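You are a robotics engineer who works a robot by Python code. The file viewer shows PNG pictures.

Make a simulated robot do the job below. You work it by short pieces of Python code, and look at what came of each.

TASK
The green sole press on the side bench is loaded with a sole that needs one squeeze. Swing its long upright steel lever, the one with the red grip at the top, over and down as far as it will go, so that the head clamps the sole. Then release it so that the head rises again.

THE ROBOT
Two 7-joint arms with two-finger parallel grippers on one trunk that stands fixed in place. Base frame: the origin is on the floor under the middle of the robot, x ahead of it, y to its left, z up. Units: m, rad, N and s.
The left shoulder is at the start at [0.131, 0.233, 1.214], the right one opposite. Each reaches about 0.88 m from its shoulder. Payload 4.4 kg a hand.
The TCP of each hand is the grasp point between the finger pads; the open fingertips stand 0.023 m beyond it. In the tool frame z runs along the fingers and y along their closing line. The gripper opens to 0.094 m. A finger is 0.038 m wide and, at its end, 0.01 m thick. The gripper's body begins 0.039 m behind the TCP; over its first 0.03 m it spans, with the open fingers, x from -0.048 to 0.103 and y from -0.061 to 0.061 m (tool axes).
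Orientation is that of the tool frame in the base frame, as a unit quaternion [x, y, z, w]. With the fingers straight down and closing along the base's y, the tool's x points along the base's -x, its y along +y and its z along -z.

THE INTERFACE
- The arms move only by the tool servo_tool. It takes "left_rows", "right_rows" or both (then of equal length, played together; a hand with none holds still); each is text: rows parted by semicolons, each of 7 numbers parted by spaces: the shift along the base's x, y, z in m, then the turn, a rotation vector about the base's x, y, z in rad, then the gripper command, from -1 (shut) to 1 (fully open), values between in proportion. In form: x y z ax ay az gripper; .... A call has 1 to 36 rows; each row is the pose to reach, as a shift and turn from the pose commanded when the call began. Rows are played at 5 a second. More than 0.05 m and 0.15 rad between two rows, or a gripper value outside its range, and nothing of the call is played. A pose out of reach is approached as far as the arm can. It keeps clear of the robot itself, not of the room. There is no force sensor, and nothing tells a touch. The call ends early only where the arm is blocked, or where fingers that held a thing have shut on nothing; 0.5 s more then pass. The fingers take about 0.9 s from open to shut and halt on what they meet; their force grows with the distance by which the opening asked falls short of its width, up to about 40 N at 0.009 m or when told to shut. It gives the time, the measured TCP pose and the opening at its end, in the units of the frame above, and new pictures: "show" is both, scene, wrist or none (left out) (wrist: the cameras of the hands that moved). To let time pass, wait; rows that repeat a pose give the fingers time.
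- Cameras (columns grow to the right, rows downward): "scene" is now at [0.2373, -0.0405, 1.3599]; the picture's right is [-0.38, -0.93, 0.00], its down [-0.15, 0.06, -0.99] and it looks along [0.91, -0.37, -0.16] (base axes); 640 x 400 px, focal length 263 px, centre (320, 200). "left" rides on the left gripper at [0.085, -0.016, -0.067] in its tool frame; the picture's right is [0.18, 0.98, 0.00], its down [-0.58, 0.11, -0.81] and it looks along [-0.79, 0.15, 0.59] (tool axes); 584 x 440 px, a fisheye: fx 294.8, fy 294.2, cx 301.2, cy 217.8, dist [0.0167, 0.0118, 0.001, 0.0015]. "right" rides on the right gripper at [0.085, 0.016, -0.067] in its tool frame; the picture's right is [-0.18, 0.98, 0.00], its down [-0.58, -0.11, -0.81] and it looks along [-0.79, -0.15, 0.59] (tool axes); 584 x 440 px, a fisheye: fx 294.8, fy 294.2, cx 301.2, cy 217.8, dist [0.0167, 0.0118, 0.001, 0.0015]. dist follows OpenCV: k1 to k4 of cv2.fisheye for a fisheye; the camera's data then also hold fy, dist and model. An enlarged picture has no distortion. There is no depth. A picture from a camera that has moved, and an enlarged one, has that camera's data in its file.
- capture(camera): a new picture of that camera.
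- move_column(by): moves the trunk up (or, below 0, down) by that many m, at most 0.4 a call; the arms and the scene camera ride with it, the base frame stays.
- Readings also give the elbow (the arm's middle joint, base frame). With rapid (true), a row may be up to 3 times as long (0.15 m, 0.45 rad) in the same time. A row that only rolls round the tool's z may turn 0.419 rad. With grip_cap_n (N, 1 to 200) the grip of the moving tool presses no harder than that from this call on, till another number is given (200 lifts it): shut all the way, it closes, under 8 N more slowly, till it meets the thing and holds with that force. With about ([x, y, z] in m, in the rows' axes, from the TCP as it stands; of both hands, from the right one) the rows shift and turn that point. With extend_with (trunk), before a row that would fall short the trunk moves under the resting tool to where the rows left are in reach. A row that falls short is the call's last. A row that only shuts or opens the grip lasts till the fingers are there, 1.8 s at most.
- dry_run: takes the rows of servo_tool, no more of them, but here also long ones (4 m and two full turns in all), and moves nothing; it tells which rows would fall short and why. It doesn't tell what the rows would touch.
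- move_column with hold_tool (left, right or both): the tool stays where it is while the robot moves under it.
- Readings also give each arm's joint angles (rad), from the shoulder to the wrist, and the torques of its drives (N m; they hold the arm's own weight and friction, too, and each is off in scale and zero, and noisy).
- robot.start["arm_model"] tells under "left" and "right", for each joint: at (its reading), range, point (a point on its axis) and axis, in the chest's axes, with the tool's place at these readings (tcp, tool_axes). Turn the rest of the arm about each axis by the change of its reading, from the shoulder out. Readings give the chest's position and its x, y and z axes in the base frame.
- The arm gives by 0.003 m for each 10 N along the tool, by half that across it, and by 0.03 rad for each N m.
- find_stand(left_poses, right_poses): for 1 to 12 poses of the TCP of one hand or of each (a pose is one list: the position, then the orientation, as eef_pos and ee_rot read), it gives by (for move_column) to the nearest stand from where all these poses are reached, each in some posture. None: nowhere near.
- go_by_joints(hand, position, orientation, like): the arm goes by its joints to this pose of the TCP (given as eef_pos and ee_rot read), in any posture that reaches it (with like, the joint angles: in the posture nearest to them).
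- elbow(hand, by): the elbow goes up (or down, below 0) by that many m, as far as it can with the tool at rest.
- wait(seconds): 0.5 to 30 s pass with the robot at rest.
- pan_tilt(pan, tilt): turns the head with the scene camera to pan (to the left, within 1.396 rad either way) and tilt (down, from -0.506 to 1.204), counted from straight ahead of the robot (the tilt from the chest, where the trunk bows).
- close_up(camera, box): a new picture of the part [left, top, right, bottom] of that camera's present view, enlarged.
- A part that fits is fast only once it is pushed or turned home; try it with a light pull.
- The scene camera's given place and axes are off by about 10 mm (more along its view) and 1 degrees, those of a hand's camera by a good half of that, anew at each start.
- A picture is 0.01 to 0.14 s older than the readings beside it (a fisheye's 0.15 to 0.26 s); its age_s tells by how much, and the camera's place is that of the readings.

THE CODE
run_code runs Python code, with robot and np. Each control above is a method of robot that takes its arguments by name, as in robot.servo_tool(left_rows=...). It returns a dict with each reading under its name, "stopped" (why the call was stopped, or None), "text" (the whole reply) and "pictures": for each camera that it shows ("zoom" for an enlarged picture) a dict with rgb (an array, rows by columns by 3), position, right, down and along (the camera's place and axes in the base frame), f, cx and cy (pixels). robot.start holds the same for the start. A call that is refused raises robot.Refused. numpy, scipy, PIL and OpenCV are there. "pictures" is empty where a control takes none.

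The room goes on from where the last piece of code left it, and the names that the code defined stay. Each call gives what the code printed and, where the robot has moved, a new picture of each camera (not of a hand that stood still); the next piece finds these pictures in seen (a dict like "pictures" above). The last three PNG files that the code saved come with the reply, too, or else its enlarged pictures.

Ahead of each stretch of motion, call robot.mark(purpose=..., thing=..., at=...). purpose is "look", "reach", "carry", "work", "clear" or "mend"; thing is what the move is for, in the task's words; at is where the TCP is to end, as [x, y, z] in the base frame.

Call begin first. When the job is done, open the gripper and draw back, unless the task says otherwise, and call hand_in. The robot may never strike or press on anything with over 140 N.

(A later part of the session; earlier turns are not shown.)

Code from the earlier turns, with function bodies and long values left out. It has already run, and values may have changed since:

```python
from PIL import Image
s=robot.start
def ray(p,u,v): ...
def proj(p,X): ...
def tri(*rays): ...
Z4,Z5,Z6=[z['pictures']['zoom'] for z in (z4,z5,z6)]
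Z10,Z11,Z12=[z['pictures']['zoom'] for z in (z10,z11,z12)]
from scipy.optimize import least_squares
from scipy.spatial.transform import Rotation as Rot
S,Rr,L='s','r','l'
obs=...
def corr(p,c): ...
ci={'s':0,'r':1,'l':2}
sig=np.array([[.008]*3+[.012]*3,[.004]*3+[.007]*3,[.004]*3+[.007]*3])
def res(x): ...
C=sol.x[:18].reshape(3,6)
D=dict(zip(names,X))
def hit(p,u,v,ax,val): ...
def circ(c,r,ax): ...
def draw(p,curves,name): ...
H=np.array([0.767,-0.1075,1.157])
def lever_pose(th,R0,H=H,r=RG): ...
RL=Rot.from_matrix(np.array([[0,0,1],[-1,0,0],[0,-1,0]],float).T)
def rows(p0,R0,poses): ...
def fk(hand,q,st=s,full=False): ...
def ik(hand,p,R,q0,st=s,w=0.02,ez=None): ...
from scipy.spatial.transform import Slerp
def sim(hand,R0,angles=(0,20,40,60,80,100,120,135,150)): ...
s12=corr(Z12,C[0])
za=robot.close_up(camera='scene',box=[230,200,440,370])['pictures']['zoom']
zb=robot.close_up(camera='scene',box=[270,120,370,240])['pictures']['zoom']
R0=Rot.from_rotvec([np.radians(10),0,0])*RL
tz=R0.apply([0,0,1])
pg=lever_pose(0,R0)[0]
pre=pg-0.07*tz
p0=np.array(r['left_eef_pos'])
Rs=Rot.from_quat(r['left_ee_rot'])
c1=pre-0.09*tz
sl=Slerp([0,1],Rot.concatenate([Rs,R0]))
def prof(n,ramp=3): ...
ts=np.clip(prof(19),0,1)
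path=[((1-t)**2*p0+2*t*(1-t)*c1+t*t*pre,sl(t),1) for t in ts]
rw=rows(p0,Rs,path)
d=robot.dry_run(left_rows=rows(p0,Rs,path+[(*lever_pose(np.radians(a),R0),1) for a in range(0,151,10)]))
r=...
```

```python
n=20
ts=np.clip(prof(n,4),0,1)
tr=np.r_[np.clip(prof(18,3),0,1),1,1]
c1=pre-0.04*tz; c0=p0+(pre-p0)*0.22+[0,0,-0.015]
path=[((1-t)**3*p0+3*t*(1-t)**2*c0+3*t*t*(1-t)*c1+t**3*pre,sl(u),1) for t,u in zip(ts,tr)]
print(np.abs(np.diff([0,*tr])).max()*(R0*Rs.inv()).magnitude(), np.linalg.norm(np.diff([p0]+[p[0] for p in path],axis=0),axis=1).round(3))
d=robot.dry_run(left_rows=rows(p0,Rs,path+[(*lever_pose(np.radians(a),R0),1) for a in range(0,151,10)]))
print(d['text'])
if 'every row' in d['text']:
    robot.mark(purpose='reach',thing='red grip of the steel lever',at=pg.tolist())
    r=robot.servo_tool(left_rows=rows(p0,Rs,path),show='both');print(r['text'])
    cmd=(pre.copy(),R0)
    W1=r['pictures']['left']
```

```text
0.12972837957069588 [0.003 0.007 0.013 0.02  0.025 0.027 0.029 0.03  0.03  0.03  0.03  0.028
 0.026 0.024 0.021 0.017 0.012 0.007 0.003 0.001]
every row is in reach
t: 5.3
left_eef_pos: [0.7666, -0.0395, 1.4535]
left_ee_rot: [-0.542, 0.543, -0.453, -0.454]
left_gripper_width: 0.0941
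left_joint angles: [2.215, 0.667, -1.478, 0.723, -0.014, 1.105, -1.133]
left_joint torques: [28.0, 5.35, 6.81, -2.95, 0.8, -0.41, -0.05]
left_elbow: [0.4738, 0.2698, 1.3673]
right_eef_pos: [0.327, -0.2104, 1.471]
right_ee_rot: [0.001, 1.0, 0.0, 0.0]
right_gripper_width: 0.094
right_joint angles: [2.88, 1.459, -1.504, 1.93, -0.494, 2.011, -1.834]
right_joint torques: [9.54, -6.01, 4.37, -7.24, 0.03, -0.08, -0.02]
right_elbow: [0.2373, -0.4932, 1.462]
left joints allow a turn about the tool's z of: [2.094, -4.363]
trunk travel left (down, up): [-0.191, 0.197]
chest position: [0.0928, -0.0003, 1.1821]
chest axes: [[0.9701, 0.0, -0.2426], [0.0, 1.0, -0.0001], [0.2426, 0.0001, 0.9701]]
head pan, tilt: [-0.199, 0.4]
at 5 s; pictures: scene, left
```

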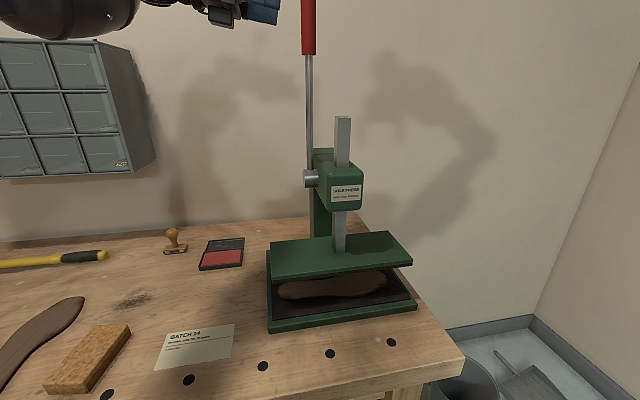

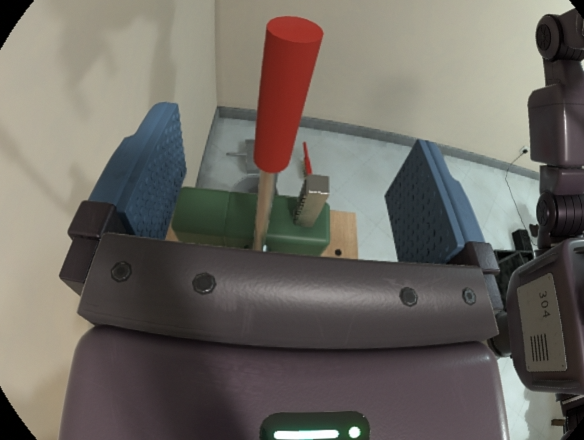

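```python
Rs0=Rot.from_quat(s['left_ee_rot'])
def corrL(p,rd):
    Rn=Rot.from_quat(rd['left_ee_rot'])*Rs0.inv()
    return corr(p,np.r_[Rn.apply(C[2][:3]),Rn.apply(C[2][3:])])
r1=r
zc=robot.close_up(camera='left',box=[170,5,420,265])['pictures']['zoom']
zc_=corrL(zc,r1)
cv=[[H,H+[0,0,0.327]],circ(H+[0,0,.327],.0127,2),circ(H+[0,0,.227],.0127,2),[D['ramFL'],D['ramFR'],D['ramBR'],D['ramBL'],D['ramFL']]]
draw(zc_,cv,'a.png');draw(zc,cv,'b.png');Image.fromarray(zc['rgb']).save('c.png')
```

```text
at 5 s; pictures: a.png, b.png, c.png
```

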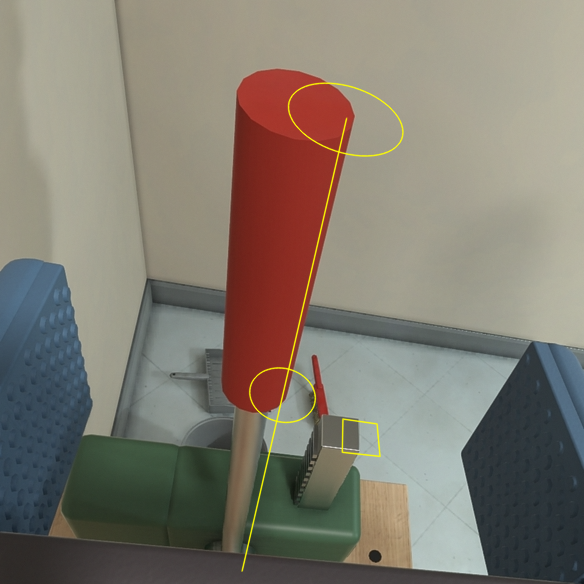

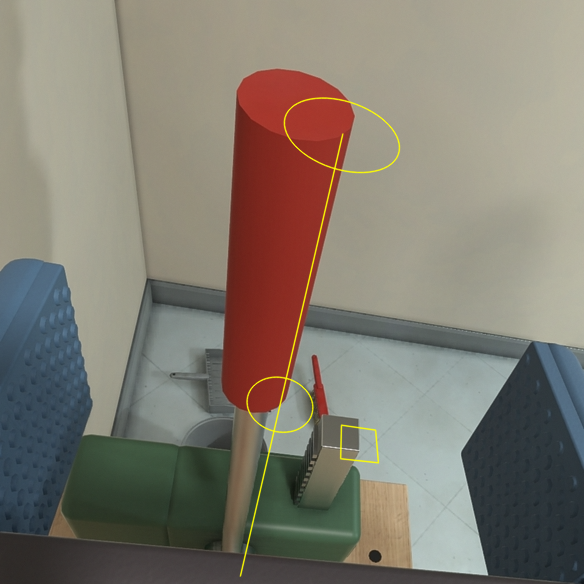

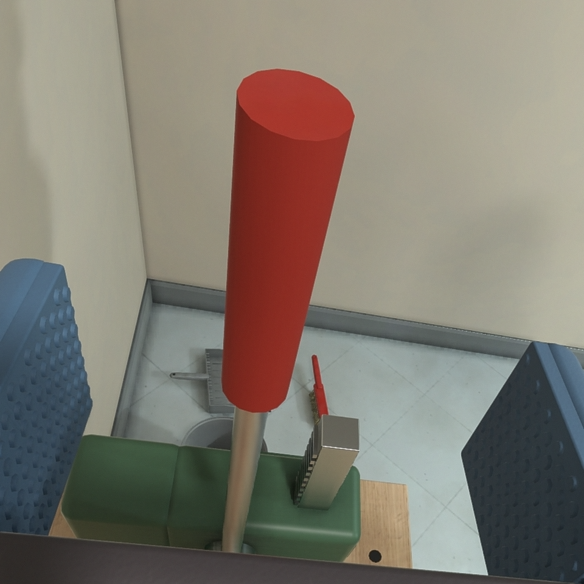

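```python
zd=robot.close_up(camera='left',box=[240,160,360,270])['pictures']['zoom']
ze=robot.close_up(camera='scene',box=[220,0,340,75])['pictures']['zoom']
zf=robot.close_up(camera='left',box=[100,80,490,330])['pictures']['zoom']
```

```text
at 5 s; pictures: 037_zoom.png, 038_zoom.png, 039_zoom.png
```

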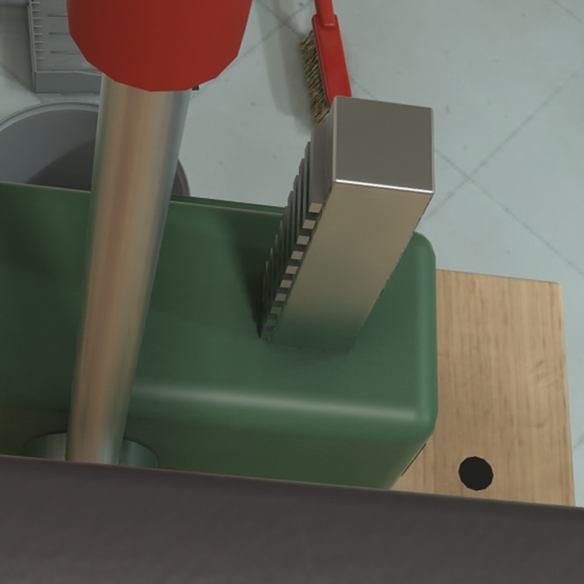

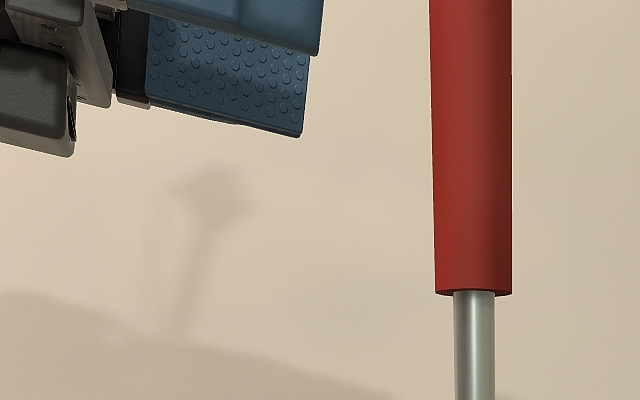

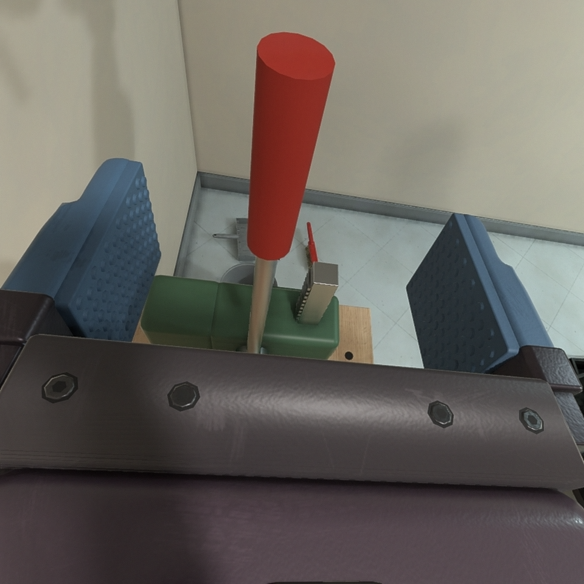

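```python
def corrC(p,c):
    B=np.array([p['right'],p['down'],p['along']]).T
    return corr(p,np.r_[B@c[:3],B@c[3:6]])
obs2={k:list(v) for k,v in obs.items()}
def add(n,*o): obs2.setdefault(n,[]).append(o)
add('ramFL',L,zd,434,191);add('ramFR',L,zd,432,107);add('ramBR',L,zd,335,96);add('ramBL',L,zd,333,181)
add('h1',L,zd,475.5,473.5);add('gripTop',L,zc,295.5,104)
add('h1',S,za,452.5,335.5);add('h2',S,za,308,361.5);add('h3',S,za,150,390);add('sp4',S,za,421,329)
add('matFR',S,za,498,232);add('matFL',S,za,173,280);add('spot',S,zb,115.5,370)
add('labTL',S,zb,358,221);add('labTR',S,zb,458,215);add('labBL',S,zb,357,273);add('labBR',S,zb,455,266)
add('lev0',S,zb,287,165);add('pap3',S,za,83,291);add('pap1',S,za,75,370)
add('lev0',L,zd,92,452)
names2=list(obs2)
def res2(x):
    C=x[:18].reshape(3,6);X=x[18:].reshape(-1,3);r=[]
    D=dict(zip(names2,X))
    for n,Xi in zip(names2,X):
        for c,p,u,v in obs2[n]:
            w=0.3 if n in('gripTop','lev0') else 0.6
            if n=='lev0' and p is zd: w=np.array([.3,.05])
            r+=list((proj(corrC(p,C[ci[c]]),Xi)-[u,v])*w)
    r+=list((C/sig).ravel())
    tb=[D[n][2] for n in('spot','spot3','h1','h2','h3','h4','sp4','pap1','pap2','pap3','pap4')]
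    r+=list((np.array(tb)-np.mean(tb))/0.001)
    for a,b in(('labTL','labTR'),('labBL','labBR'),('plFL','plFR'),('plBL','plBR'),('plFL','plBL')):
        r.append((D[a][2]-D[b][2])/0.0015)
    return np.array(r)
sol2=least_squares(res2,np.r_[np.zeros(18),np.array([D[n] for n in names2]).ravel()],loss='soft_l1')
C2=sol2.x[:18].reshape(3,6);D2=dict(zip(names2,sol2.x[18:].reshape(-1,3)))
print(C2.round(4))
for n,Xi in D2.items():
    print(n,Xi.round(4),[ (proj(corrC(p,C2[ci[c]]),Xi)-[u,v]).round(1).tolist() for c,p,u,v in obs2[n]])
# symmetry check with the screws / finger tips in tool frame
Rt=Rot.from_quat(r1['left_ee_rot']);pt=np.array(r1['left_eef_pos'])
for p in (zf,corrC(zf,C2[2])):
    for uv,zz in [((183.5,396),-.039),((441,413),-.039),((59,387),-.039),((531,420),-.039),((160,255),.023),((406,288),.023)]:
        o,d=ray(p,*uv);o=Rt.inv().apply(o-pt);d=Rt.inv().apply(d);print(uv,(o+d*(zz-o[2])/d[2]).round(4))
```

```text
[[ 0.0045  0.0059  0.0116 -0.0013 -0.002  -0.0032]
 [-0.0023 -0.0043  0.0005  0.0107 -0.0005 -0.0009]
 [ 0.0005  0.0049  0.0029 -0.0011 -0.0014  0.0036]]
labTL [ 0.677  -0.1334  1.1633] [[0.1, 0.1], [0.5, 0.1], [-0.6, 0.5], [0.0, 0.8]]
labTR [ 0.6769 -0.1895  1.1633] [[-0.2, -0.6], [-0.3, -0.5], [0.2, 0.0], [0.1, 0.2]]
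labBL [ 0.6769 -0.1334  1.1333] [[0.6, -0.4], [0.3, -0.6], [0.4, 0.4], [-0.1, 0.3]]
labBR [ 0.677  -0.1895  1.1332] [[0.4, -1.0], [-0.5, -0.5], [1.2, -0.6], [-0.4, -0.2]]
ramFL [ 0.7058 -0.15    1.2784] [[0.1, 0.3], [-0.5, 0.1], [-1.1, 1.3], [0.0, 1.4]]
ramFR [ 0.706  -0.1734  1.2784] [[0.3, 0.2], [1.1, 0.7], [-0.7, -0.9], [-0.4, 0.2]]
ramBR [ 0.7292 -0.1736  1.2784] [[-0.7, 0.1], [-0.1, -0.4], [1.1, -0.3], [0.3, -1.7]]
ramBL [ 0.7294 -0.1497  1.2785] [[0.1, -0.5], [-0.6, 0.1], [-0.0, 0.6]]
spot [1.0584 0.0243 0.8768] [[0.5, -0.8], [-0.3, -0.5], [0.9, -0.4], [-0.1, -0.6]]
inkFL [0.8698 0.1698 0.8924] [[-0.6, 0.6], [-1.1, 0.6]]
inkFR [0.8725 0.0703 0.89  ] [[-0.5, 0.5], [-0.8, 0.5]]
inkBR [0.9337 0.0716 0.8899] [[0.9, -0.9], [1.6, -0.8]]
inkBL [0.9341 0.171  0.8892] [[-0.2, 0.2], [-0.4, 0.2]]
spot3 [1.0659 0.2513 0.8768] [[0.4, -0.2], [0.7, -0.3]]
h1 [ 0.5719 -0.2314  0.8768] [[-0.2, -0.3], [0.8, -0.3], [0.1, -0.5], [-0.2, -0.3]]
h2 [ 0.5721 -0.1109  0.8769] [[-0.4, 0.0], [0.3, -0.1], [-0.0, -0.0]]
h3 [0.5721 0.0097 0.8769] [[-0.3, 0.5], [0.2, 0.2], [-0.0, 0.6]]
h4 [0.5717 0.1307 0.8768] [[-0.2, -0.2], [0.2, 0.2]]
sp4 [ 0.5823 -0.209   0.8769] [[-0.3, -0.4], [0.5, 0.1], [0.3, -0.2]]
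pap1 [0.6002 0.0666 0.8768] [[-0.8, 0.1], [0.2, -0.5], [-0.5, -0.2]]
pap2 [0.6006 0.1957 0.8766] [[1.5, 0.6], [-2.3, -0.4]]
pap3 [0.675  0.0677 0.8769] [[-0.5, 0.3], [0.2, -0.2], [-0.2, 0.2]]
pap4 [0.6771 0.1988 0.8766] [[1.9, 0.5], [-3.9, -0.3]]
matFR [ 0.6481 -0.3112  0.8992] [[-0.1, -0.1], [0.0, 1.2], [0.4, -0.7], [0.5, 0.2]]
matFL [ 0.6464 -0.0107  0.9026] [[0.4, 0.7], [-1.5, 0.4], [-0.6, 1.3]]
plFL [ 0.6558 -0.016   0.9989] [[-0.2, 0.8], [0.5, -0.3], [-4.4, 3.6]]
plFR [ 0.6553 -0.3049  0.9987] [[-0.8, 0.2], [-0.3, 2.3], [-0.3, -1.0]]
plBL [ 0.7779 -0.0164  0.999 ] [[0.5, 0.9], [-0.1, -0.5], [0.4, 2.0]]
plBR [ 0.7791 -0.3055  0.9983] [[-0.3, -0.2], [0.8, 0.6], [-0.9, -0.5]]
lev0 [ 0.7748 -0.1108  1.1679] [[0.4, -1.5], [-0.4, -1.8], [-0.3, -0.2], [-0.3, 32.1]]
gripTop [ 0.7757 -0.1115  1.4797] [[0.6, 2.0], [2.4, -0.6], [1.3, -2.1]]
(183.5, 396) [ 0.0144 -0.0281 -0.039 ]
(441, 413) [ 0.015   0.0284 -0.039 ]
(59, 387) [ 0.0145 -0.0514 -0.039 ]
(531, 420) [ 0.0146  0.0518 -0.039 ]
(160, 255) [-0.0108 -0.0506  0.023 ]
(406, 288) [-0.0117  0.0433  0.023 ]
(183.5, 396) [ 0.0037 -0.0278 -0.039 ]
(441, 413) [ 0.0038  0.0334 -0.039 ]
(59, 387) [ 0.0041 -0.0529 -0.039 ]
(531, 420) [ 0.0031  0.0589 -0.039 ]
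(160, 255) [-0.0181 -0.0501  0.023 ]
(406, 288) [-0.0197  0.0462  0.023 ]
at 5 s; pictures: none, as the robot has not moved
```

```python
H=np.array([0.776,-0.1112,1.149])
cv=[circ([H[0],-0.097,H[2]],0.020,1),circ([H[0],-0.126,H[2]],0.020,1),[H,H+[0,0,0.331]],circ(H+[0,0,.331],.013,2),circ(H+[0,0,.230],.013,2)]
draw(corrC(Z5,C2[0]),cv,'a.png');draw(corrC(Z6,C2[1]),cv,'b.png');draw(corrC(zc,C2[2]),cv,'c.png')
```

```text
at 5 s; pictures: a.png, b.png, c.png
```

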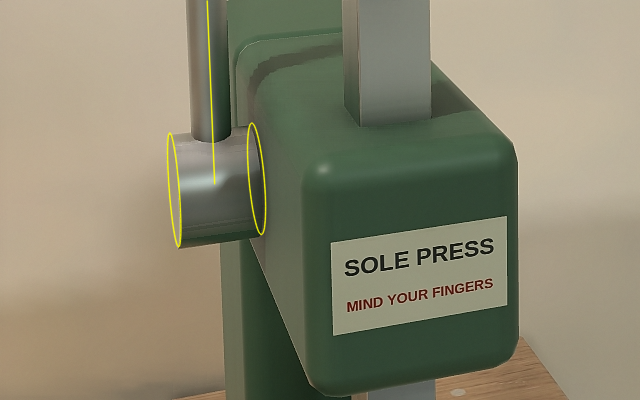

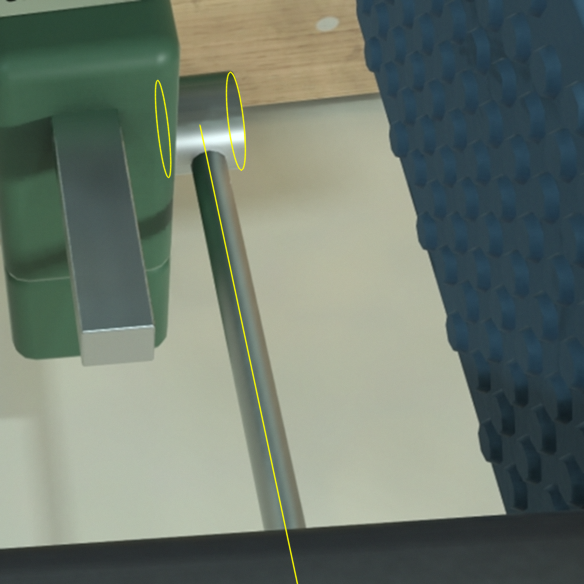

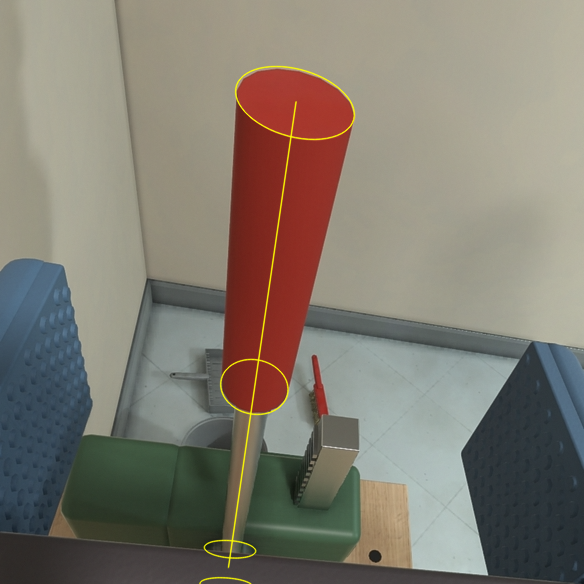

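```python
H=np.array([0.7765,-0.1115,1.149]);RG=0.285
def LP(a): return lever_pose(np.radians(a),R0,H,RG)
pg=LP(0)[0]
def play(path,show='both',**kw):
    global cmd,r
    r=robot.servo_tool(left_rows=rows(cmd[0],cmd[1],path),show=show,**kw)
    cmd=(np.array(path[-1][0]),path[-1][1]);print(r['text']);print('stopped',r['stopped']);return r
ts=prof(6,2)
path=[]
for t in ts:
    p=pre+(pg-pre)*t;p[0]=pre[0]+(pg[0]-pre[0])*min(1,t*1.6)
    path.append((p,R0,1))
path.append((pg,R0,-1))
d=robot.dry_run(left_rows=rows(*cmd,path+[(*LP(a),-1) for a in range(10,141,10)]));print(d['text'])
if 'every row' in d['text']:
    robot.mark(purpose='reach',thing='red grip of the steel lever',at=pg.tolist())
    r2=play(path)
```

```text
every row is in reach
t: 8.0
left_eef_pos: [0.7711, -0.1125, 1.4326]
left_ee_rot: [0.543, -0.542, 0.454, 0.452]
left_gripper_width: 0.0257
left_joint angles: [2.211, 0.478, -1.459, 0.552, -0.042, 1.086, -1.138]
left_joint torques: [28.38, 8.72, 5.05, -5.81, 0.67, -1.97, -0.06]
left_elbow: [0.4824, 0.2015, 1.3533]
right_eef_pos: [0.3257, -0.2106, 1.4707]
right_ee_rot: [0.001, 1.0, 0.0, 0.0]
right_gripper_width: 0.094
right_joint angles: [2.88, 1.459, -1.504, 1.93, -0.494, 2.011, -1.834]
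right_joint torques: [9.56, -6.0, 4.44, -6.86, 0.05, -0.08, 0.0]
right_elbow: [0.2373, -0.4932, 1.462]
left joints allow a turn about the tool's z of: [1.92, -4.363]
trunk travel left (down, up): [-0.191, 0.197]
chest position: [0.0925, 0.0011, 1.1816]
chest axes: [[0.9704, -0.0001, -0.2414], [0.0, 1.0, -0.0003], [0.2414, 0.0003, 0.9704]]
head pan, tilt: [-0.199, 0.4]
stopped None
at 8 s; pictures: scene, left
```

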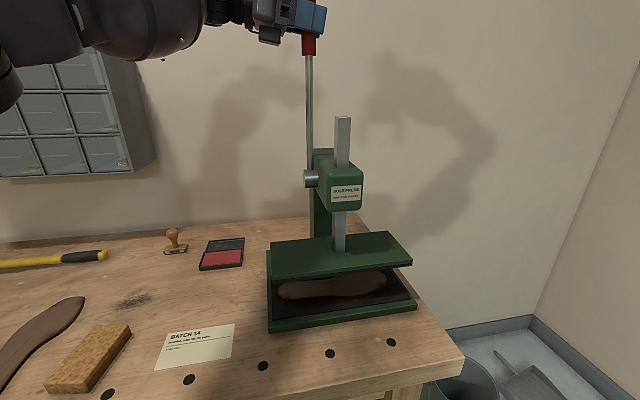

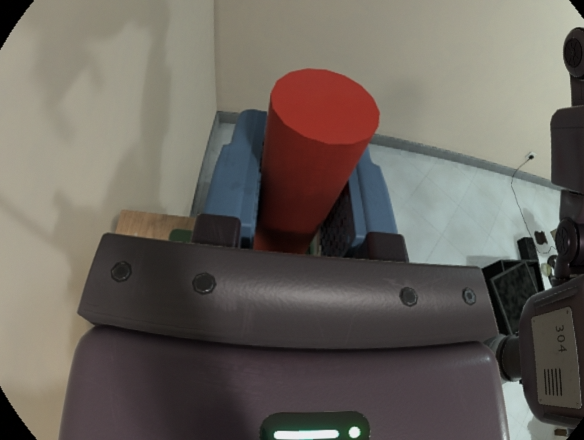

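```python
zg=robot.close_up(camera='left',box=[200,50,420,270])['pictures']['zoom']
zh=robot.close_up(camera='scene',box=[220,0,340,75])['pictures']['zoom']
zi=robot.close_up(camera='scene',box=[250,210,430,340])['pictures']['zoom']
Hh=np.array([0.776,-0.1112,1.149])
cv=[[Hh,Hh+[0,0,0.331]],circ(Hh+[0,0,.331],.013,2),circ(Hh+[0,0,.230],.013,2)]
draw(corrC(zg,C2[2]),cv,'a.png');draw(corrC(zh,C2[0]),cv,'b.png');draw(corrC(ze,C2[0]),cv,'c.png')
for rd in (r1,r2):
    print(fk('left',rd['left_joint angles'],rd)[0].round(4),rd['left_eef_pos'])
    Rt=Rot.from_quat(rd['left_ee_rot']);print(Rt.inv().apply(rd['pictures']['left']['position']-rd['left_eef_pos']), (Rt*R0.inv()).as_rotvec())
print(zg['position'],zh['position'],ze['position'])
```

```text
[ 0.7655 -0.0396  1.4528] [0.7666, -0.0395, 1.4535]
[ 0.08504999 -0.01638034 -0.06768437] [ 0.00370853  0.00017432 -0.00199245]
[ 0.7724 -0.1114  1.4318] [0.7711, -0.1125, 1.4326]
[ 0.08540536 -0.01737184 -0.06807521] [ 0.00479409 -0.00125827  0.00290284]
[ 0.7882 -0.0607  1.5288] [ 0.2409 -0.0207  1.334 ] [ 0.2422 -0.021   1.3337]
at 8 s; pictures: a.png, b.png, c.png
```

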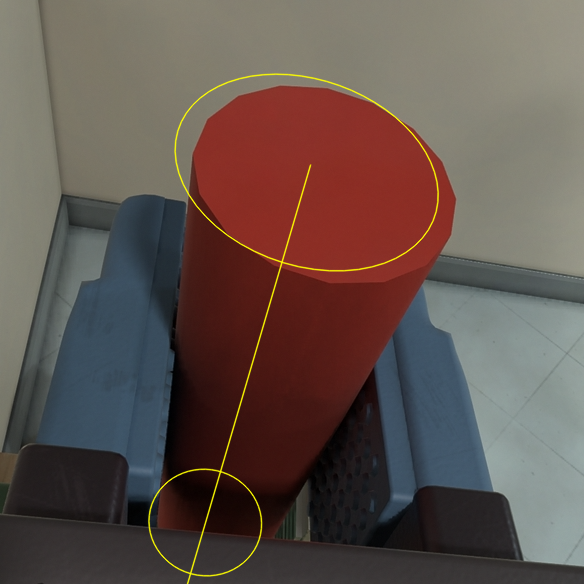

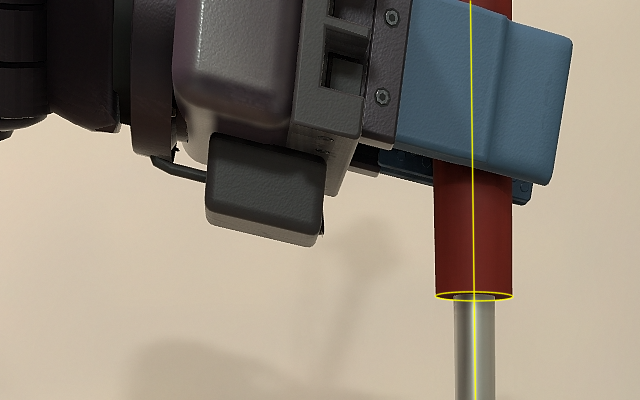

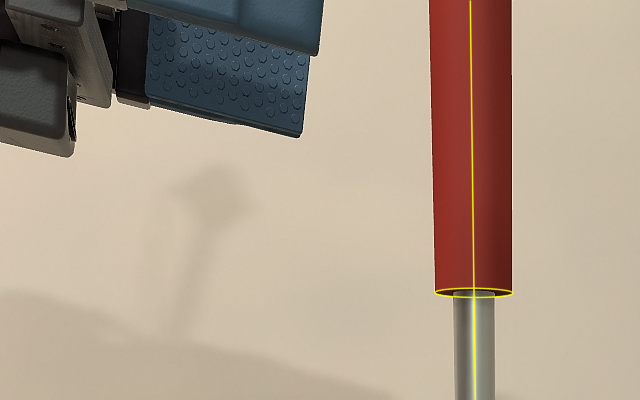

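```python
H=np.array([0.7728,-0.1115,1.149])
def state(rd):
    d=np.array(rd['left_eef_pos'])-H
    a=np.degrees(np.arctan2(-d[0],d[2]))
    rv=(Rot.from_quat(rd['left_ee_rot'])*R0.inv()).as_rotvec()
    print('angle %.2f r %.4f dy %.4f rot'%(a,np.hypot(d[0],d[2]),d[1]),np.degrees(rv).round(2),'w',rd['left_gripper_width'])
robot.mark(purpose='work',thing='steel lever with the red grip',at=LP(55)[0].tolist())
r3=play([(*LP(55*t),-1) for t in prof(13,3)]);state(r3)
zj=robot.close_up(camera='scene',box=[250,210,430,340])['pictures']['zoom']
zk=robot.close_up(camera='scene',box=[270,100,390,230])['pictures']['zoom']
```

```text
t: 11.0
left_eef_pos: [0.5402, -0.1131, 1.3115]
left_ee_rot: [-0.27, 0.686, -0.659, -0.151]
left_gripper_width: 0.0257
left_joint angles: [2.126, 0.976, -1.464, 2.016, -0.454, -0.054, -1.688]
left_joint torques: [19.26, 2.18, 7.0, -2.68, 0.01, 0.37, -0.02]
left_elbow: [0.4465, 0.3868, 1.3562]
right_eef_pos: [0.3265, -0.2092, 1.4725]
right_ee_rot: [0.001, 1.0, 0.0, 0.0]
right_gripper_width: 0.094
right_joint angles: [2.878, 1.459, -1.504, 1.93, -0.496, 2.009, -1.834]
right_joint torques: [9.39, -6.16, 4.37, -6.98, -0.03, -0.14, -0.06]
right_elbow: [0.2363, -0.4954, 1.4607]
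left joints allow a turn about the tool's z of: [2.443, -6.283]
trunk travel left (down, up): [-0.191, 0.197]
chest position: [0.0929, 0.0009, 1.1818]
chest axes: [[0.9705, 0.0, -0.2411], [0.0, 1.0, -0.0002], [0.2411, 0.0002, 0.9705]]
head pan, tilt: [-0.199, 0.4]
stopped None
angle 55.06 r 0.2837 dy -0.0016 rot [ -0.5  -55.31   0.66] w 0.0257
at 11 s; pictures: scene, left, 047_zoom.png, 048_zoom.png
```

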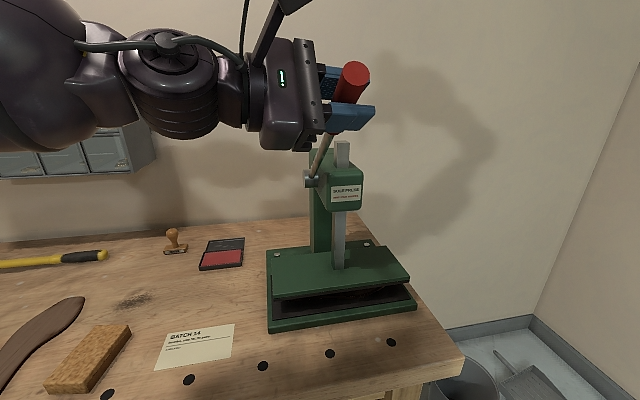

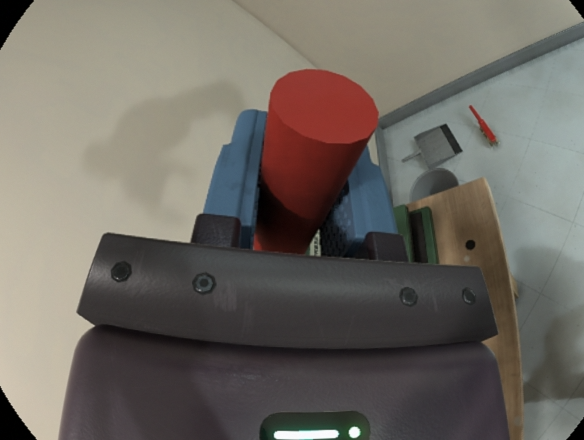

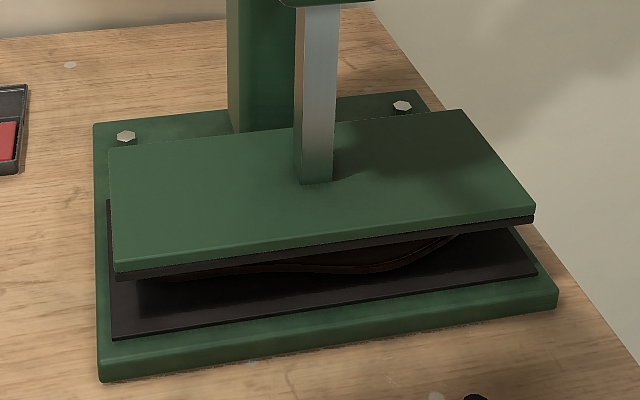

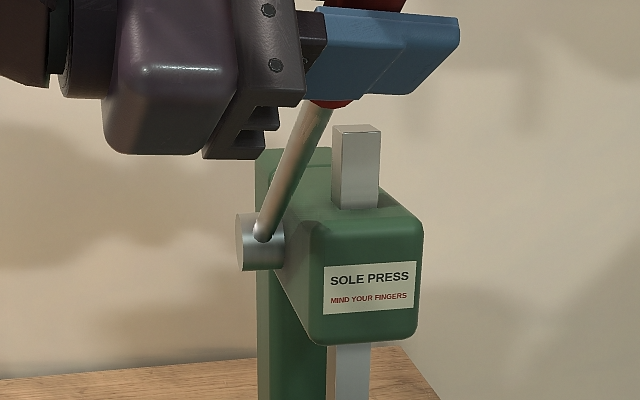

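```python
k_=corrC(zk,C2[0]);j_=corrC(zj,C2[0])
print('ram',hit(k_,341,133,0,0.7058),hit(k_,381,130,0,0.706),'label',hit(k_,325,266,0,0.677),hit(k_,416,260,0,0.677))
for uv in [(534,205),(533,222),(114,262),(116,281)]: print(uv,hit(j_,*uv,0,0.6555))
print('mat',hit(j_,537,272,0,0.648),hit(j_,112,337,0,0.648))
Image.fromarray(zi['rgb']).resize((1280,800),Image.LANCZOS).point(lambda v:min(255,int(255*(v/255)**0.6))).save('a.png')
zl=robot.close_up(camera='left',box=[370,180,470,280])['pictures']['zoom']
Image.fromarray(zl['rgb']).save('b.png')
zm=robot.close_up(camera='scene',box=[330,270,420,320])['pictures']['zoom']
Image.fromarray(zm['rgb']).point(lambda v:min(255,int(255*(v/255)**0.5))).save('c.png')
```

```text
ram [ 0.7058 -0.1488  1.2345] [ 0.706  -0.1731  1.2354] label [ 0.677  -0.1337  1.1637] [ 0.677  -0.1891  1.1636]
(534, 205) [ 0.6555 -0.304   0.9546]
(533, 222) [ 0.6555 -0.3055  0.9395]
(114, 262) [ 0.6555 -0.0159  0.9553]
(116, 281) [ 0.6555 -0.0161  0.9397]
mat [ 0.648  -0.3102  0.9003] [ 0.648  -0.0107  0.9007]
at 11 s; pictures: a.png, b.png, c.png
```

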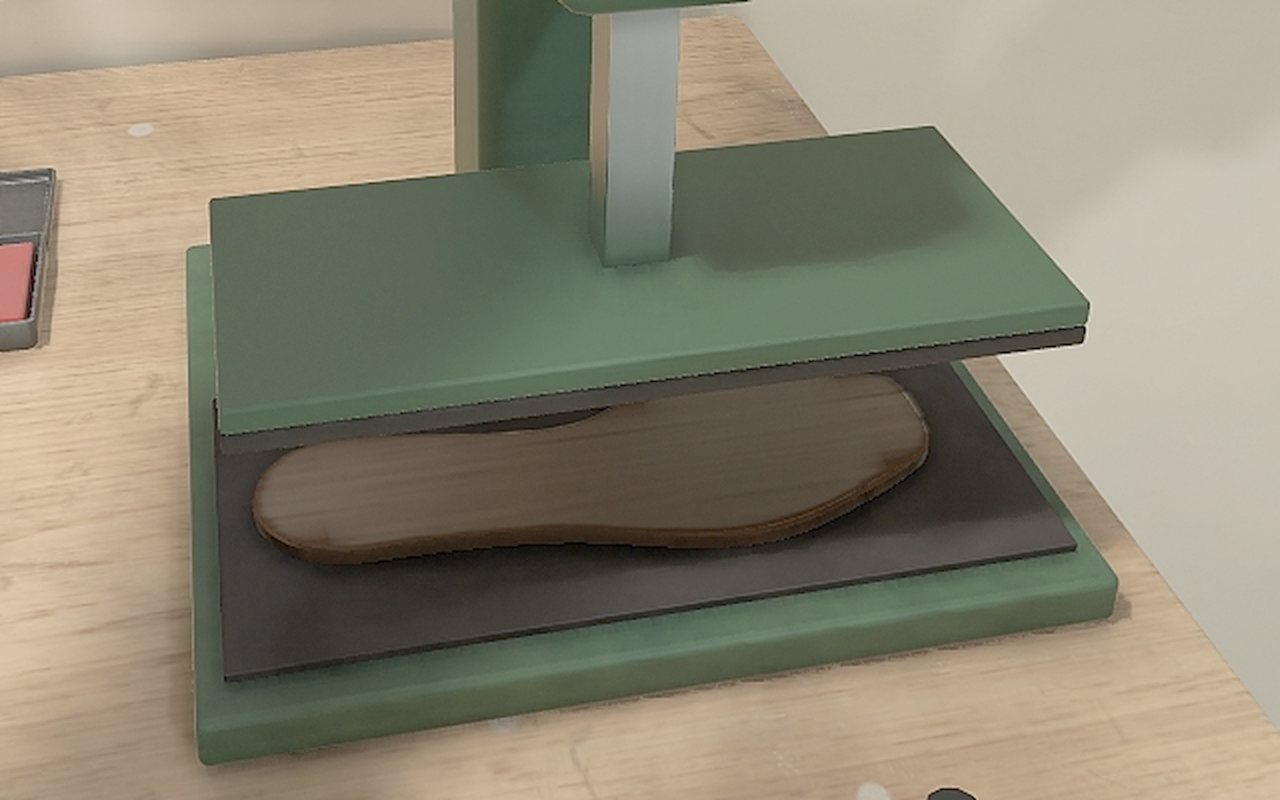

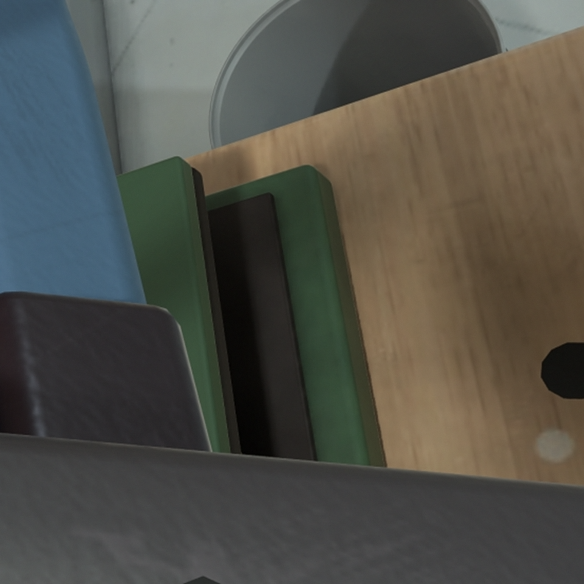

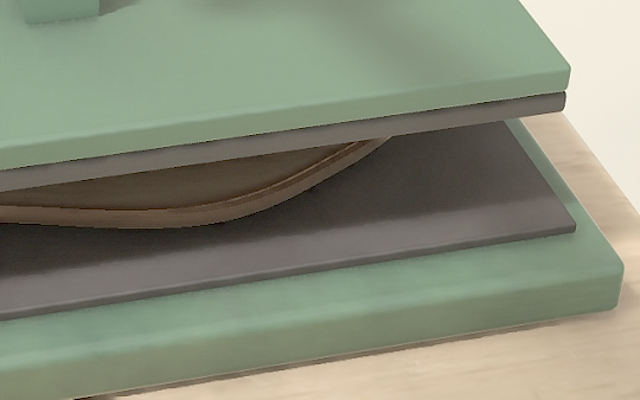

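```python
m_=corrC(zm,C2[0])
b=hit(m_,170,230,2,0.9005);t=hit(m_,170,210,0,b[0]);print('sole',b,t)
robot.mark(purpose='work',thing='steel lever with the red grip',at=LP(93)[0].tolist())
r4=play([(*LP(a),-1) for a in (57,61,66,71.5,77,82,86,89,91.3,93)]);state(r4)
def look():
    a=robot.close_up(camera='scene',box=[330,270,420,320])['pictures']['zoom']
    b=robot.close_up(camera='scene',box=[290,135,390,215])['pictures']['zoom']
    c=robot.close_up(camera='left',box=[370,130,520,280])['pictures']['zoom']
    Image.fromarray(a['rgb']).point(lambda v:min(255,int(255*(v/255)**0.5))).save('a.png')
    Image.fromarray(b['rgb']).save('b.png')
    Image.fromarray(c['rgb']).point(lambda v:min(255,int(255*(v/255)**0.6))).save('c.png')
    return a,b,c
L4=look()
```

```text
sole [ 0.6694 -0.1872  0.9005] [ 0.6694 -0.1868  0.9085]
t: 13.5
left_eef_pos: [0.4895, -0.1122, 1.1376]
left_ee_rot: [0.046, -0.699, 0.709, -0.079]
left_gripper_width: 0.0257
left_joint angles: [1.916, 0.848, -1.712, 2.218, -0.871, -0.55, -2.267]
left_joint torques: [16.29, 1.24, 3.2, 4.51, -0.3, 1.85, -0.3]
left_elbow: [0.4843, 0.3644, 1.2739]
right_eef_pos: [0.3284, -0.2105, 1.4724]
right_ee_rot: [0.001, 1.0, 0.0, 0.0]
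right_gripper_width: 0.094
right_joint angles: [2.878, 1.459, -1.503, 1.93, -0.496, 2.009, -1.834]
right_joint torques: [9.14, -6.05, 4.2, -6.81, -0.05, -0.13, -0.03]
right_elbow: [0.2337, -0.4961, 1.4604]
left joints allow a turn about the tool's z of: [1.396, -6.283]
trunk travel left (down, up): [-0.191, 0.197]
chest position: [0.093, 0.0003, 1.1836]
chest axes: [[0.9703, 0.0, -0.242], [0.0, 1.0, 0.0002], [0.242, -0.0002, 0.9703]]
head pan, tilt: [-0.199, 0.4]
stopped None
angle 92.30 r 0.2835 dy -0.0007 rot [ -0.34 -92.73   0.57] w 0.0257
at 13 s; pictures: scene, left, a.png, b.png, c.png
```

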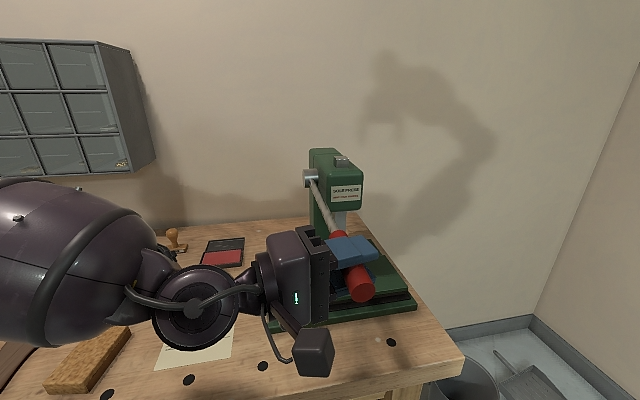

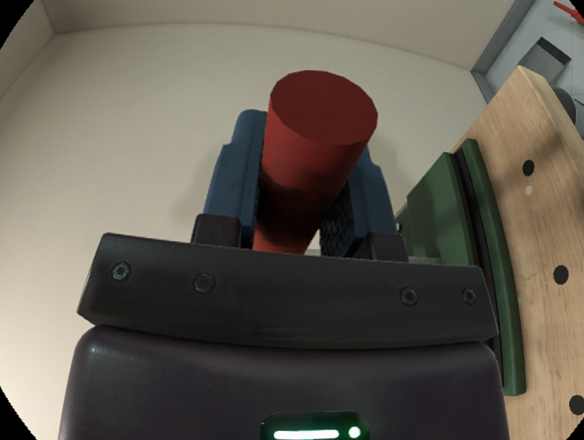

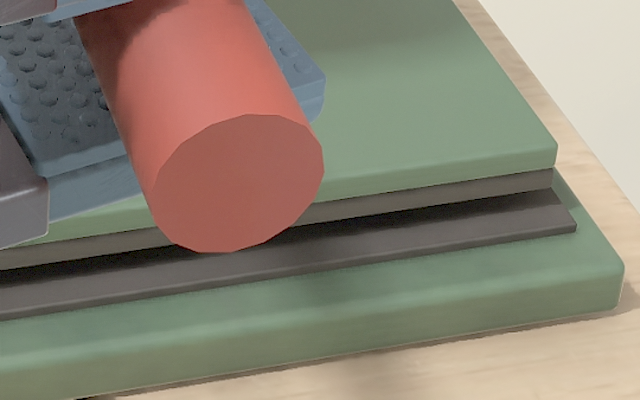

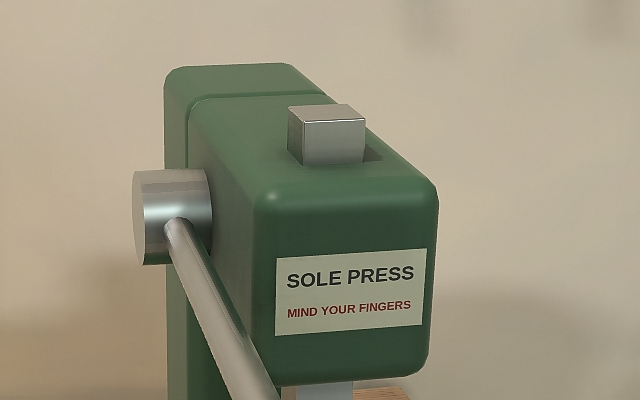

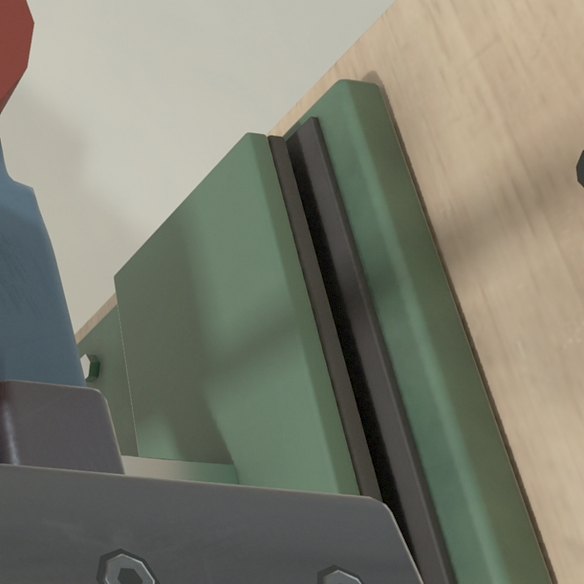

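```python
a_=corrC(L4[0],C2[0]);b_=corrC(L4[1],C2[0])
print('pad',hit(a_,552,187,0,0.6555),'mat',hit(a_,576,226,0,0.648),'ram',hit(b_,304,122,0,0.7058),hit(b_,365,119,0,0.706),'label',hit(b_,276,258,0,0.677))
def Yg(rd,hand='left'):
    p,R,pts,ax=fk(hand,rd[hand+'_joint angles'],rd,True)
    coms=[((pts[1]+pts[3])/2,3),(pts[3],4),((pts[3]+pts[5])/2,4),(pts[5],6),(pts[5]+(p-pts[5])*0.55,7)]
    Y=np.zeros((7,len(coms)))
    for k,(c,n) in enumerate(coms):
        for i in range(n): Y[i,k]=ax[i]@np.cross(c-pts[i],[0,0,9.81])
    J=np.array([np.cross(ax[i],p-pts[i]) for i in range(7)])
    return Y,J
from scipy.optimize import nnls
A=np.vstack([Yg(s)[0],Yg(r1)[0],Yg(s,'right')[0]]);bb=np.r_[s['left_joint torques'],r1['left_joint torques'],s['right_joint torques']]
wj=np.array([1,1,1,1,4,4,4.]);W=np.tile(wj,3)
mm,_=nnls(A*W[:,None],bb*W);print(mm.round(2),(A@mm-bb).round(2))
def force(rd):
    Y,J=Yg(rd);t=np.array(rd['left_joint torques'])-Y@mm
    F=np.linalg.lstsq(J*wj[:,None],t*wj,rcond=None)[0];print('F on lever',F.round(1),'res',(t-J@F).round(2))
for rd in(r2,r3,r4): force(rd)
```

```text
pad [ 0.6555 -0.306   0.909 ] mat [ 0.648  -0.3114  0.8994] ram [ 0.7058 -0.1498  1.2046] [ 0.706  -0.1731  1.2046] label [ 0.677  -0.1331  1.1631]
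[7.21 0.   0.   1.39 1.07] [-0.12  1.34  0.24  0.25 -0.04 -0.15  0.02 -0.14  2.    0.11  0.01 -0.06
  0.02  0.05 -0.94 -0.87  0.02  0.79 -0.01  0.11 -0.  ]
F on lever [ 9.6 -4.7  2.9] res [ 0.26 -0.59 -0.67 -1.33  0.04  0.08 -0.06]
F on lever [-0.6 -3.4 -6.6] res [ 0.42  0.02  0.   -0.85  0.01  0.18 -0.02]
F on lever [ -9.4   2.  -13.4] res [-0.08 -0.01 -0.09 -0.19 -0.09  0.   -0.3 ]
at 13 s; pictures: none, as the robot has not moved
```

```python
RG=0.2838
robot.mark(purpose='work',thing='steel lever with the red grip',at=LP(95.5)[0].tolist())
r5=play([(*LP(a),-1) for a in (93.9,94.8,95.5)]);state(r5);force(r5)
L5=look()
```

```text
t: 14.5
left_eef_pos: [0.4878, -0.1113, 1.1352]
left_ee_rot: [0.043, -0.696, 0.712, -0.084]
left_gripper_width: 0.0258
left_joint angles: [1.901, 0.845, -1.709, 2.21, -0.89, -0.555, -2.271]
left_joint torques: [5.32, -1.44, -11.7, 2.39, 0.51, 5.97, -1.73]
left_elbow: [0.4844, 0.3639, 1.2712]
right_eef_pos: [0.3251, -0.2101, 1.4703]
right_ee_rot: [0.001, 1.0, 0.0, 0.0]
right_gripper_width: 0.094
right_joint angles: [2.875, 1.459, -1.504, 1.934, -0.497, 2.007, -1.836]
right_joint torques: [10.18, -6.31, 4.67, -7.46, 0.09, -0.01, 0.02]
right_elbow: [0.2337, -0.4961, 1.4604]
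left joints allow a turn about the tool's z of: [1.396, -6.283]
trunk travel left (down, up): [-0.191, 0.197]
chest position: [0.0915, 0.0004, 1.1834]
chest axes: [[0.9709, 0.0, -0.2395], [0.0, 1.0, -0.0002], [0.2395, 0.0001, 0.9709]]
head pan, tilt: [-0.199, 0.4]
stopped None
angle 92.77 r 0.2853 dy 0.0002 rot [ -0.55 -93.42   1.04] w 0.0258
F on lever [ -8.5   3.1 -43.7] res [ 0.67  0.6  -1.03 -2.47 -0.9   0.32 -1.73]
at 14 s; pictures: scene, a.png, b.png, c.png
```

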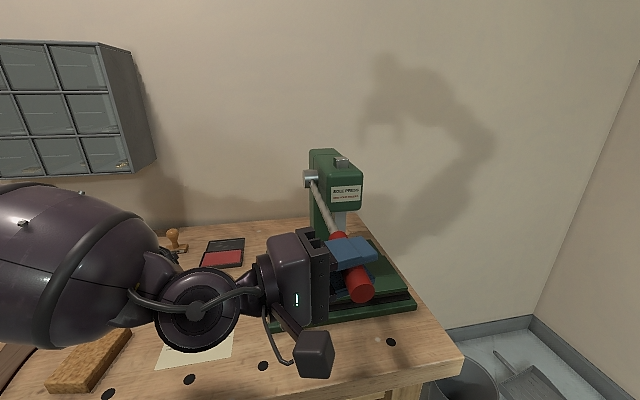

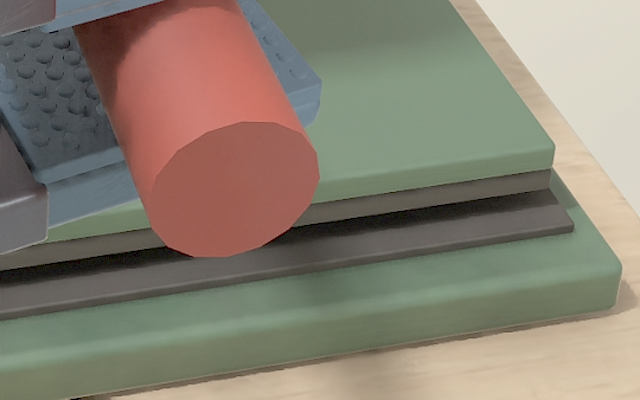

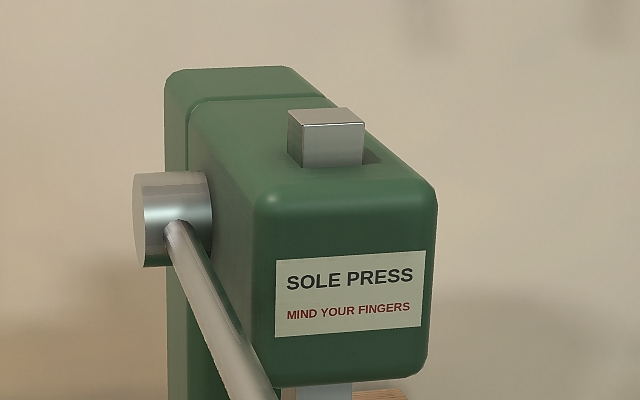

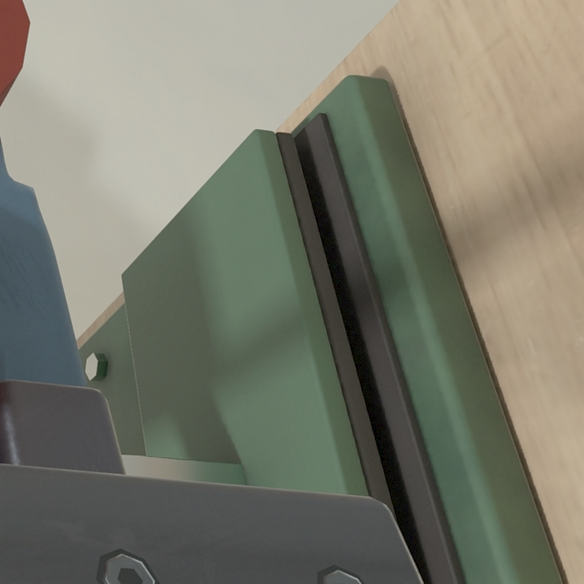

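```python
path=[(*LP(95.5+(0.3-95.5)*t),-1) for t in prof(17,3.5)]
d=robot.dry_run(left_rows=rows(*cmd,path));print(d['text'])
if 'every row' in d['text']:
    robot.mark(purpose='work',thing='steel lever with the red grip',at=path[-1][0].tolist())
    r6=play(path);state(r6);force(r6)
```

```text
every row is in reach
t: 18.2
left_eef_pos: [0.7683, -0.1112, 1.4347]
left_ee_rot: [-0.539, 0.546, -0.455, -0.452]
left_gripper_width: 0.0257
left_joint angles: [2.217, 0.499, -1.475, 0.59, -0.021, 1.073, -1.152]
left_joint torques: [21.14, 5.27, 2.15, -1.26, -0.68, 0.76, 0.05]
left_elbow: [0.4842, 0.208, 1.3562]
right_eef_pos: [0.3257, -0.2108, 1.4718]
right_ee_rot: [0.001, 1.0, 0.0, 0.0]
right_gripper_width: 0.094
right_joint angles: [2.88, 1.459, -1.503, 1.93, -0.494, 2.011, -1.833]
right_joint torques: [9.17, -6.29, 4.71, -7.09, 0.04, -0.17, -0.06]
right_elbow: [0.2376, -0.4967, 1.4621]
left joints allow a turn about the tool's z of: [1.92, -4.363]
trunk travel left (down, up): [-0.191, 0.197]
chest position: [0.0925, -0.0003, 1.1816]
chest axes: [[0.9702, 0.0002, -0.2424], [-0.0001, 1.0, 0.0005], [0.2424, -0.0005, 0.9702]]
head pan, tilt: [-0.199, 0.4]
stopped None
angle 0.90 r 0.2857 dy 0.0003 rot [ 0.21 -0.55 -0.28] w 0.0257
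F on lever [ -1.9   0.8 -12.1] res [ 0.07 -0.31 -0.31 -0.69  0.04  0.04  0.05]
at 18 s; pictures: scene, left
```

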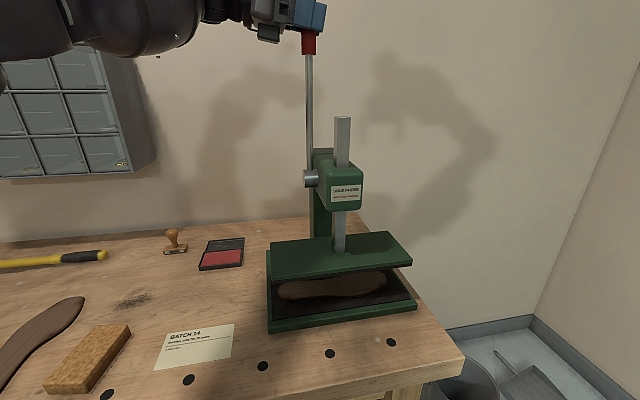

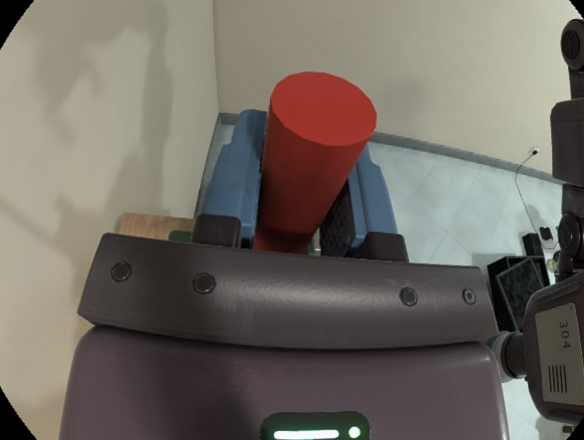

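```python
pc=cmd[0].copy()
offs=[(0,0.012,0.002),(0,0.035,0.005),(-0.003,0.065,0.008),(-0.018,0.095,0.009),(-0.045,0.12,0.009),(-0.07,0.137,0.009),(-0.083,0.145,0.009)]
path=[(pc,cmd[1],1)]+[(pc+o,cmd[1],1) for o in offs]
d=robot.dry_run(left_rows=rows(*cmd,path));print(d['text'])
if 'every row' in d['text']:
    robot.mark(purpose='clear',thing='steel lever with the red grip',at=path[-1][0].tolist())
    r7=play(path)
    zz=robot.close_up(camera='scene',box=[230,0,440,340])['pictures']['zoom']
    Hh=np.array([0.775,-0.1112,1.149])
    draw(corrC(zz,C2[0]),[[D2[k] for k in('plFL','plFR','plBR','plBL','plFL')],[D2[k] for k in('ramFL','ramFR','ramBR','ramBL','ramFL')],circ(Hh+[0,0,.23],.013,2)],'a.png')
```

```text
every row is in reach
t: 21.2
left_eef_pos: [0.6881, 0.0331, 1.4413]
left_ee_rot: [-0.542, 0.543, -0.455, -0.453]
left_gripper_width: 0.0935
left_joint angles: [2.211, 1.045, -1.494, 1.302, 0.019, 0.899, -1.134]
left_joint torques: [24.02, 2.28, 9.14, -3.9, 0.7, -0.21, 0.0]
left_elbow: [0.4248, 0.4038, 1.3791]
right_eef_pos: [0.3268, -0.2091, 1.4711]
right_ee_rot: [0.0, 1.0, 0.0, 0.0]
right_gripper_width: 0.094
right_joint angles: [2.88, 1.459, -1.501, 1.929, -0.494, 2.011, -1.833]
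right_joint torques: [9.45, -6.82, 4.33, -6.88, -0.02, -0.1, -0.02]
right_elbow: [0.2376, -0.4967, 1.4621]
left joints allow a turn about the tool's z of: [2.443, -4.712]
trunk travel left (down, up): [-0.191, 0.197]
chest position: [0.0936, -0.0007, 1.1825]
chest axes: [[0.97, 0.0001, -0.243], [-0.0001, 1.0, 0.0001], [0.243, -0.0001, 0.97]]
head pan, tilt: [-0.199, 0.4]
stopped None
at 21 s; pictures: scene, left, a.png
```

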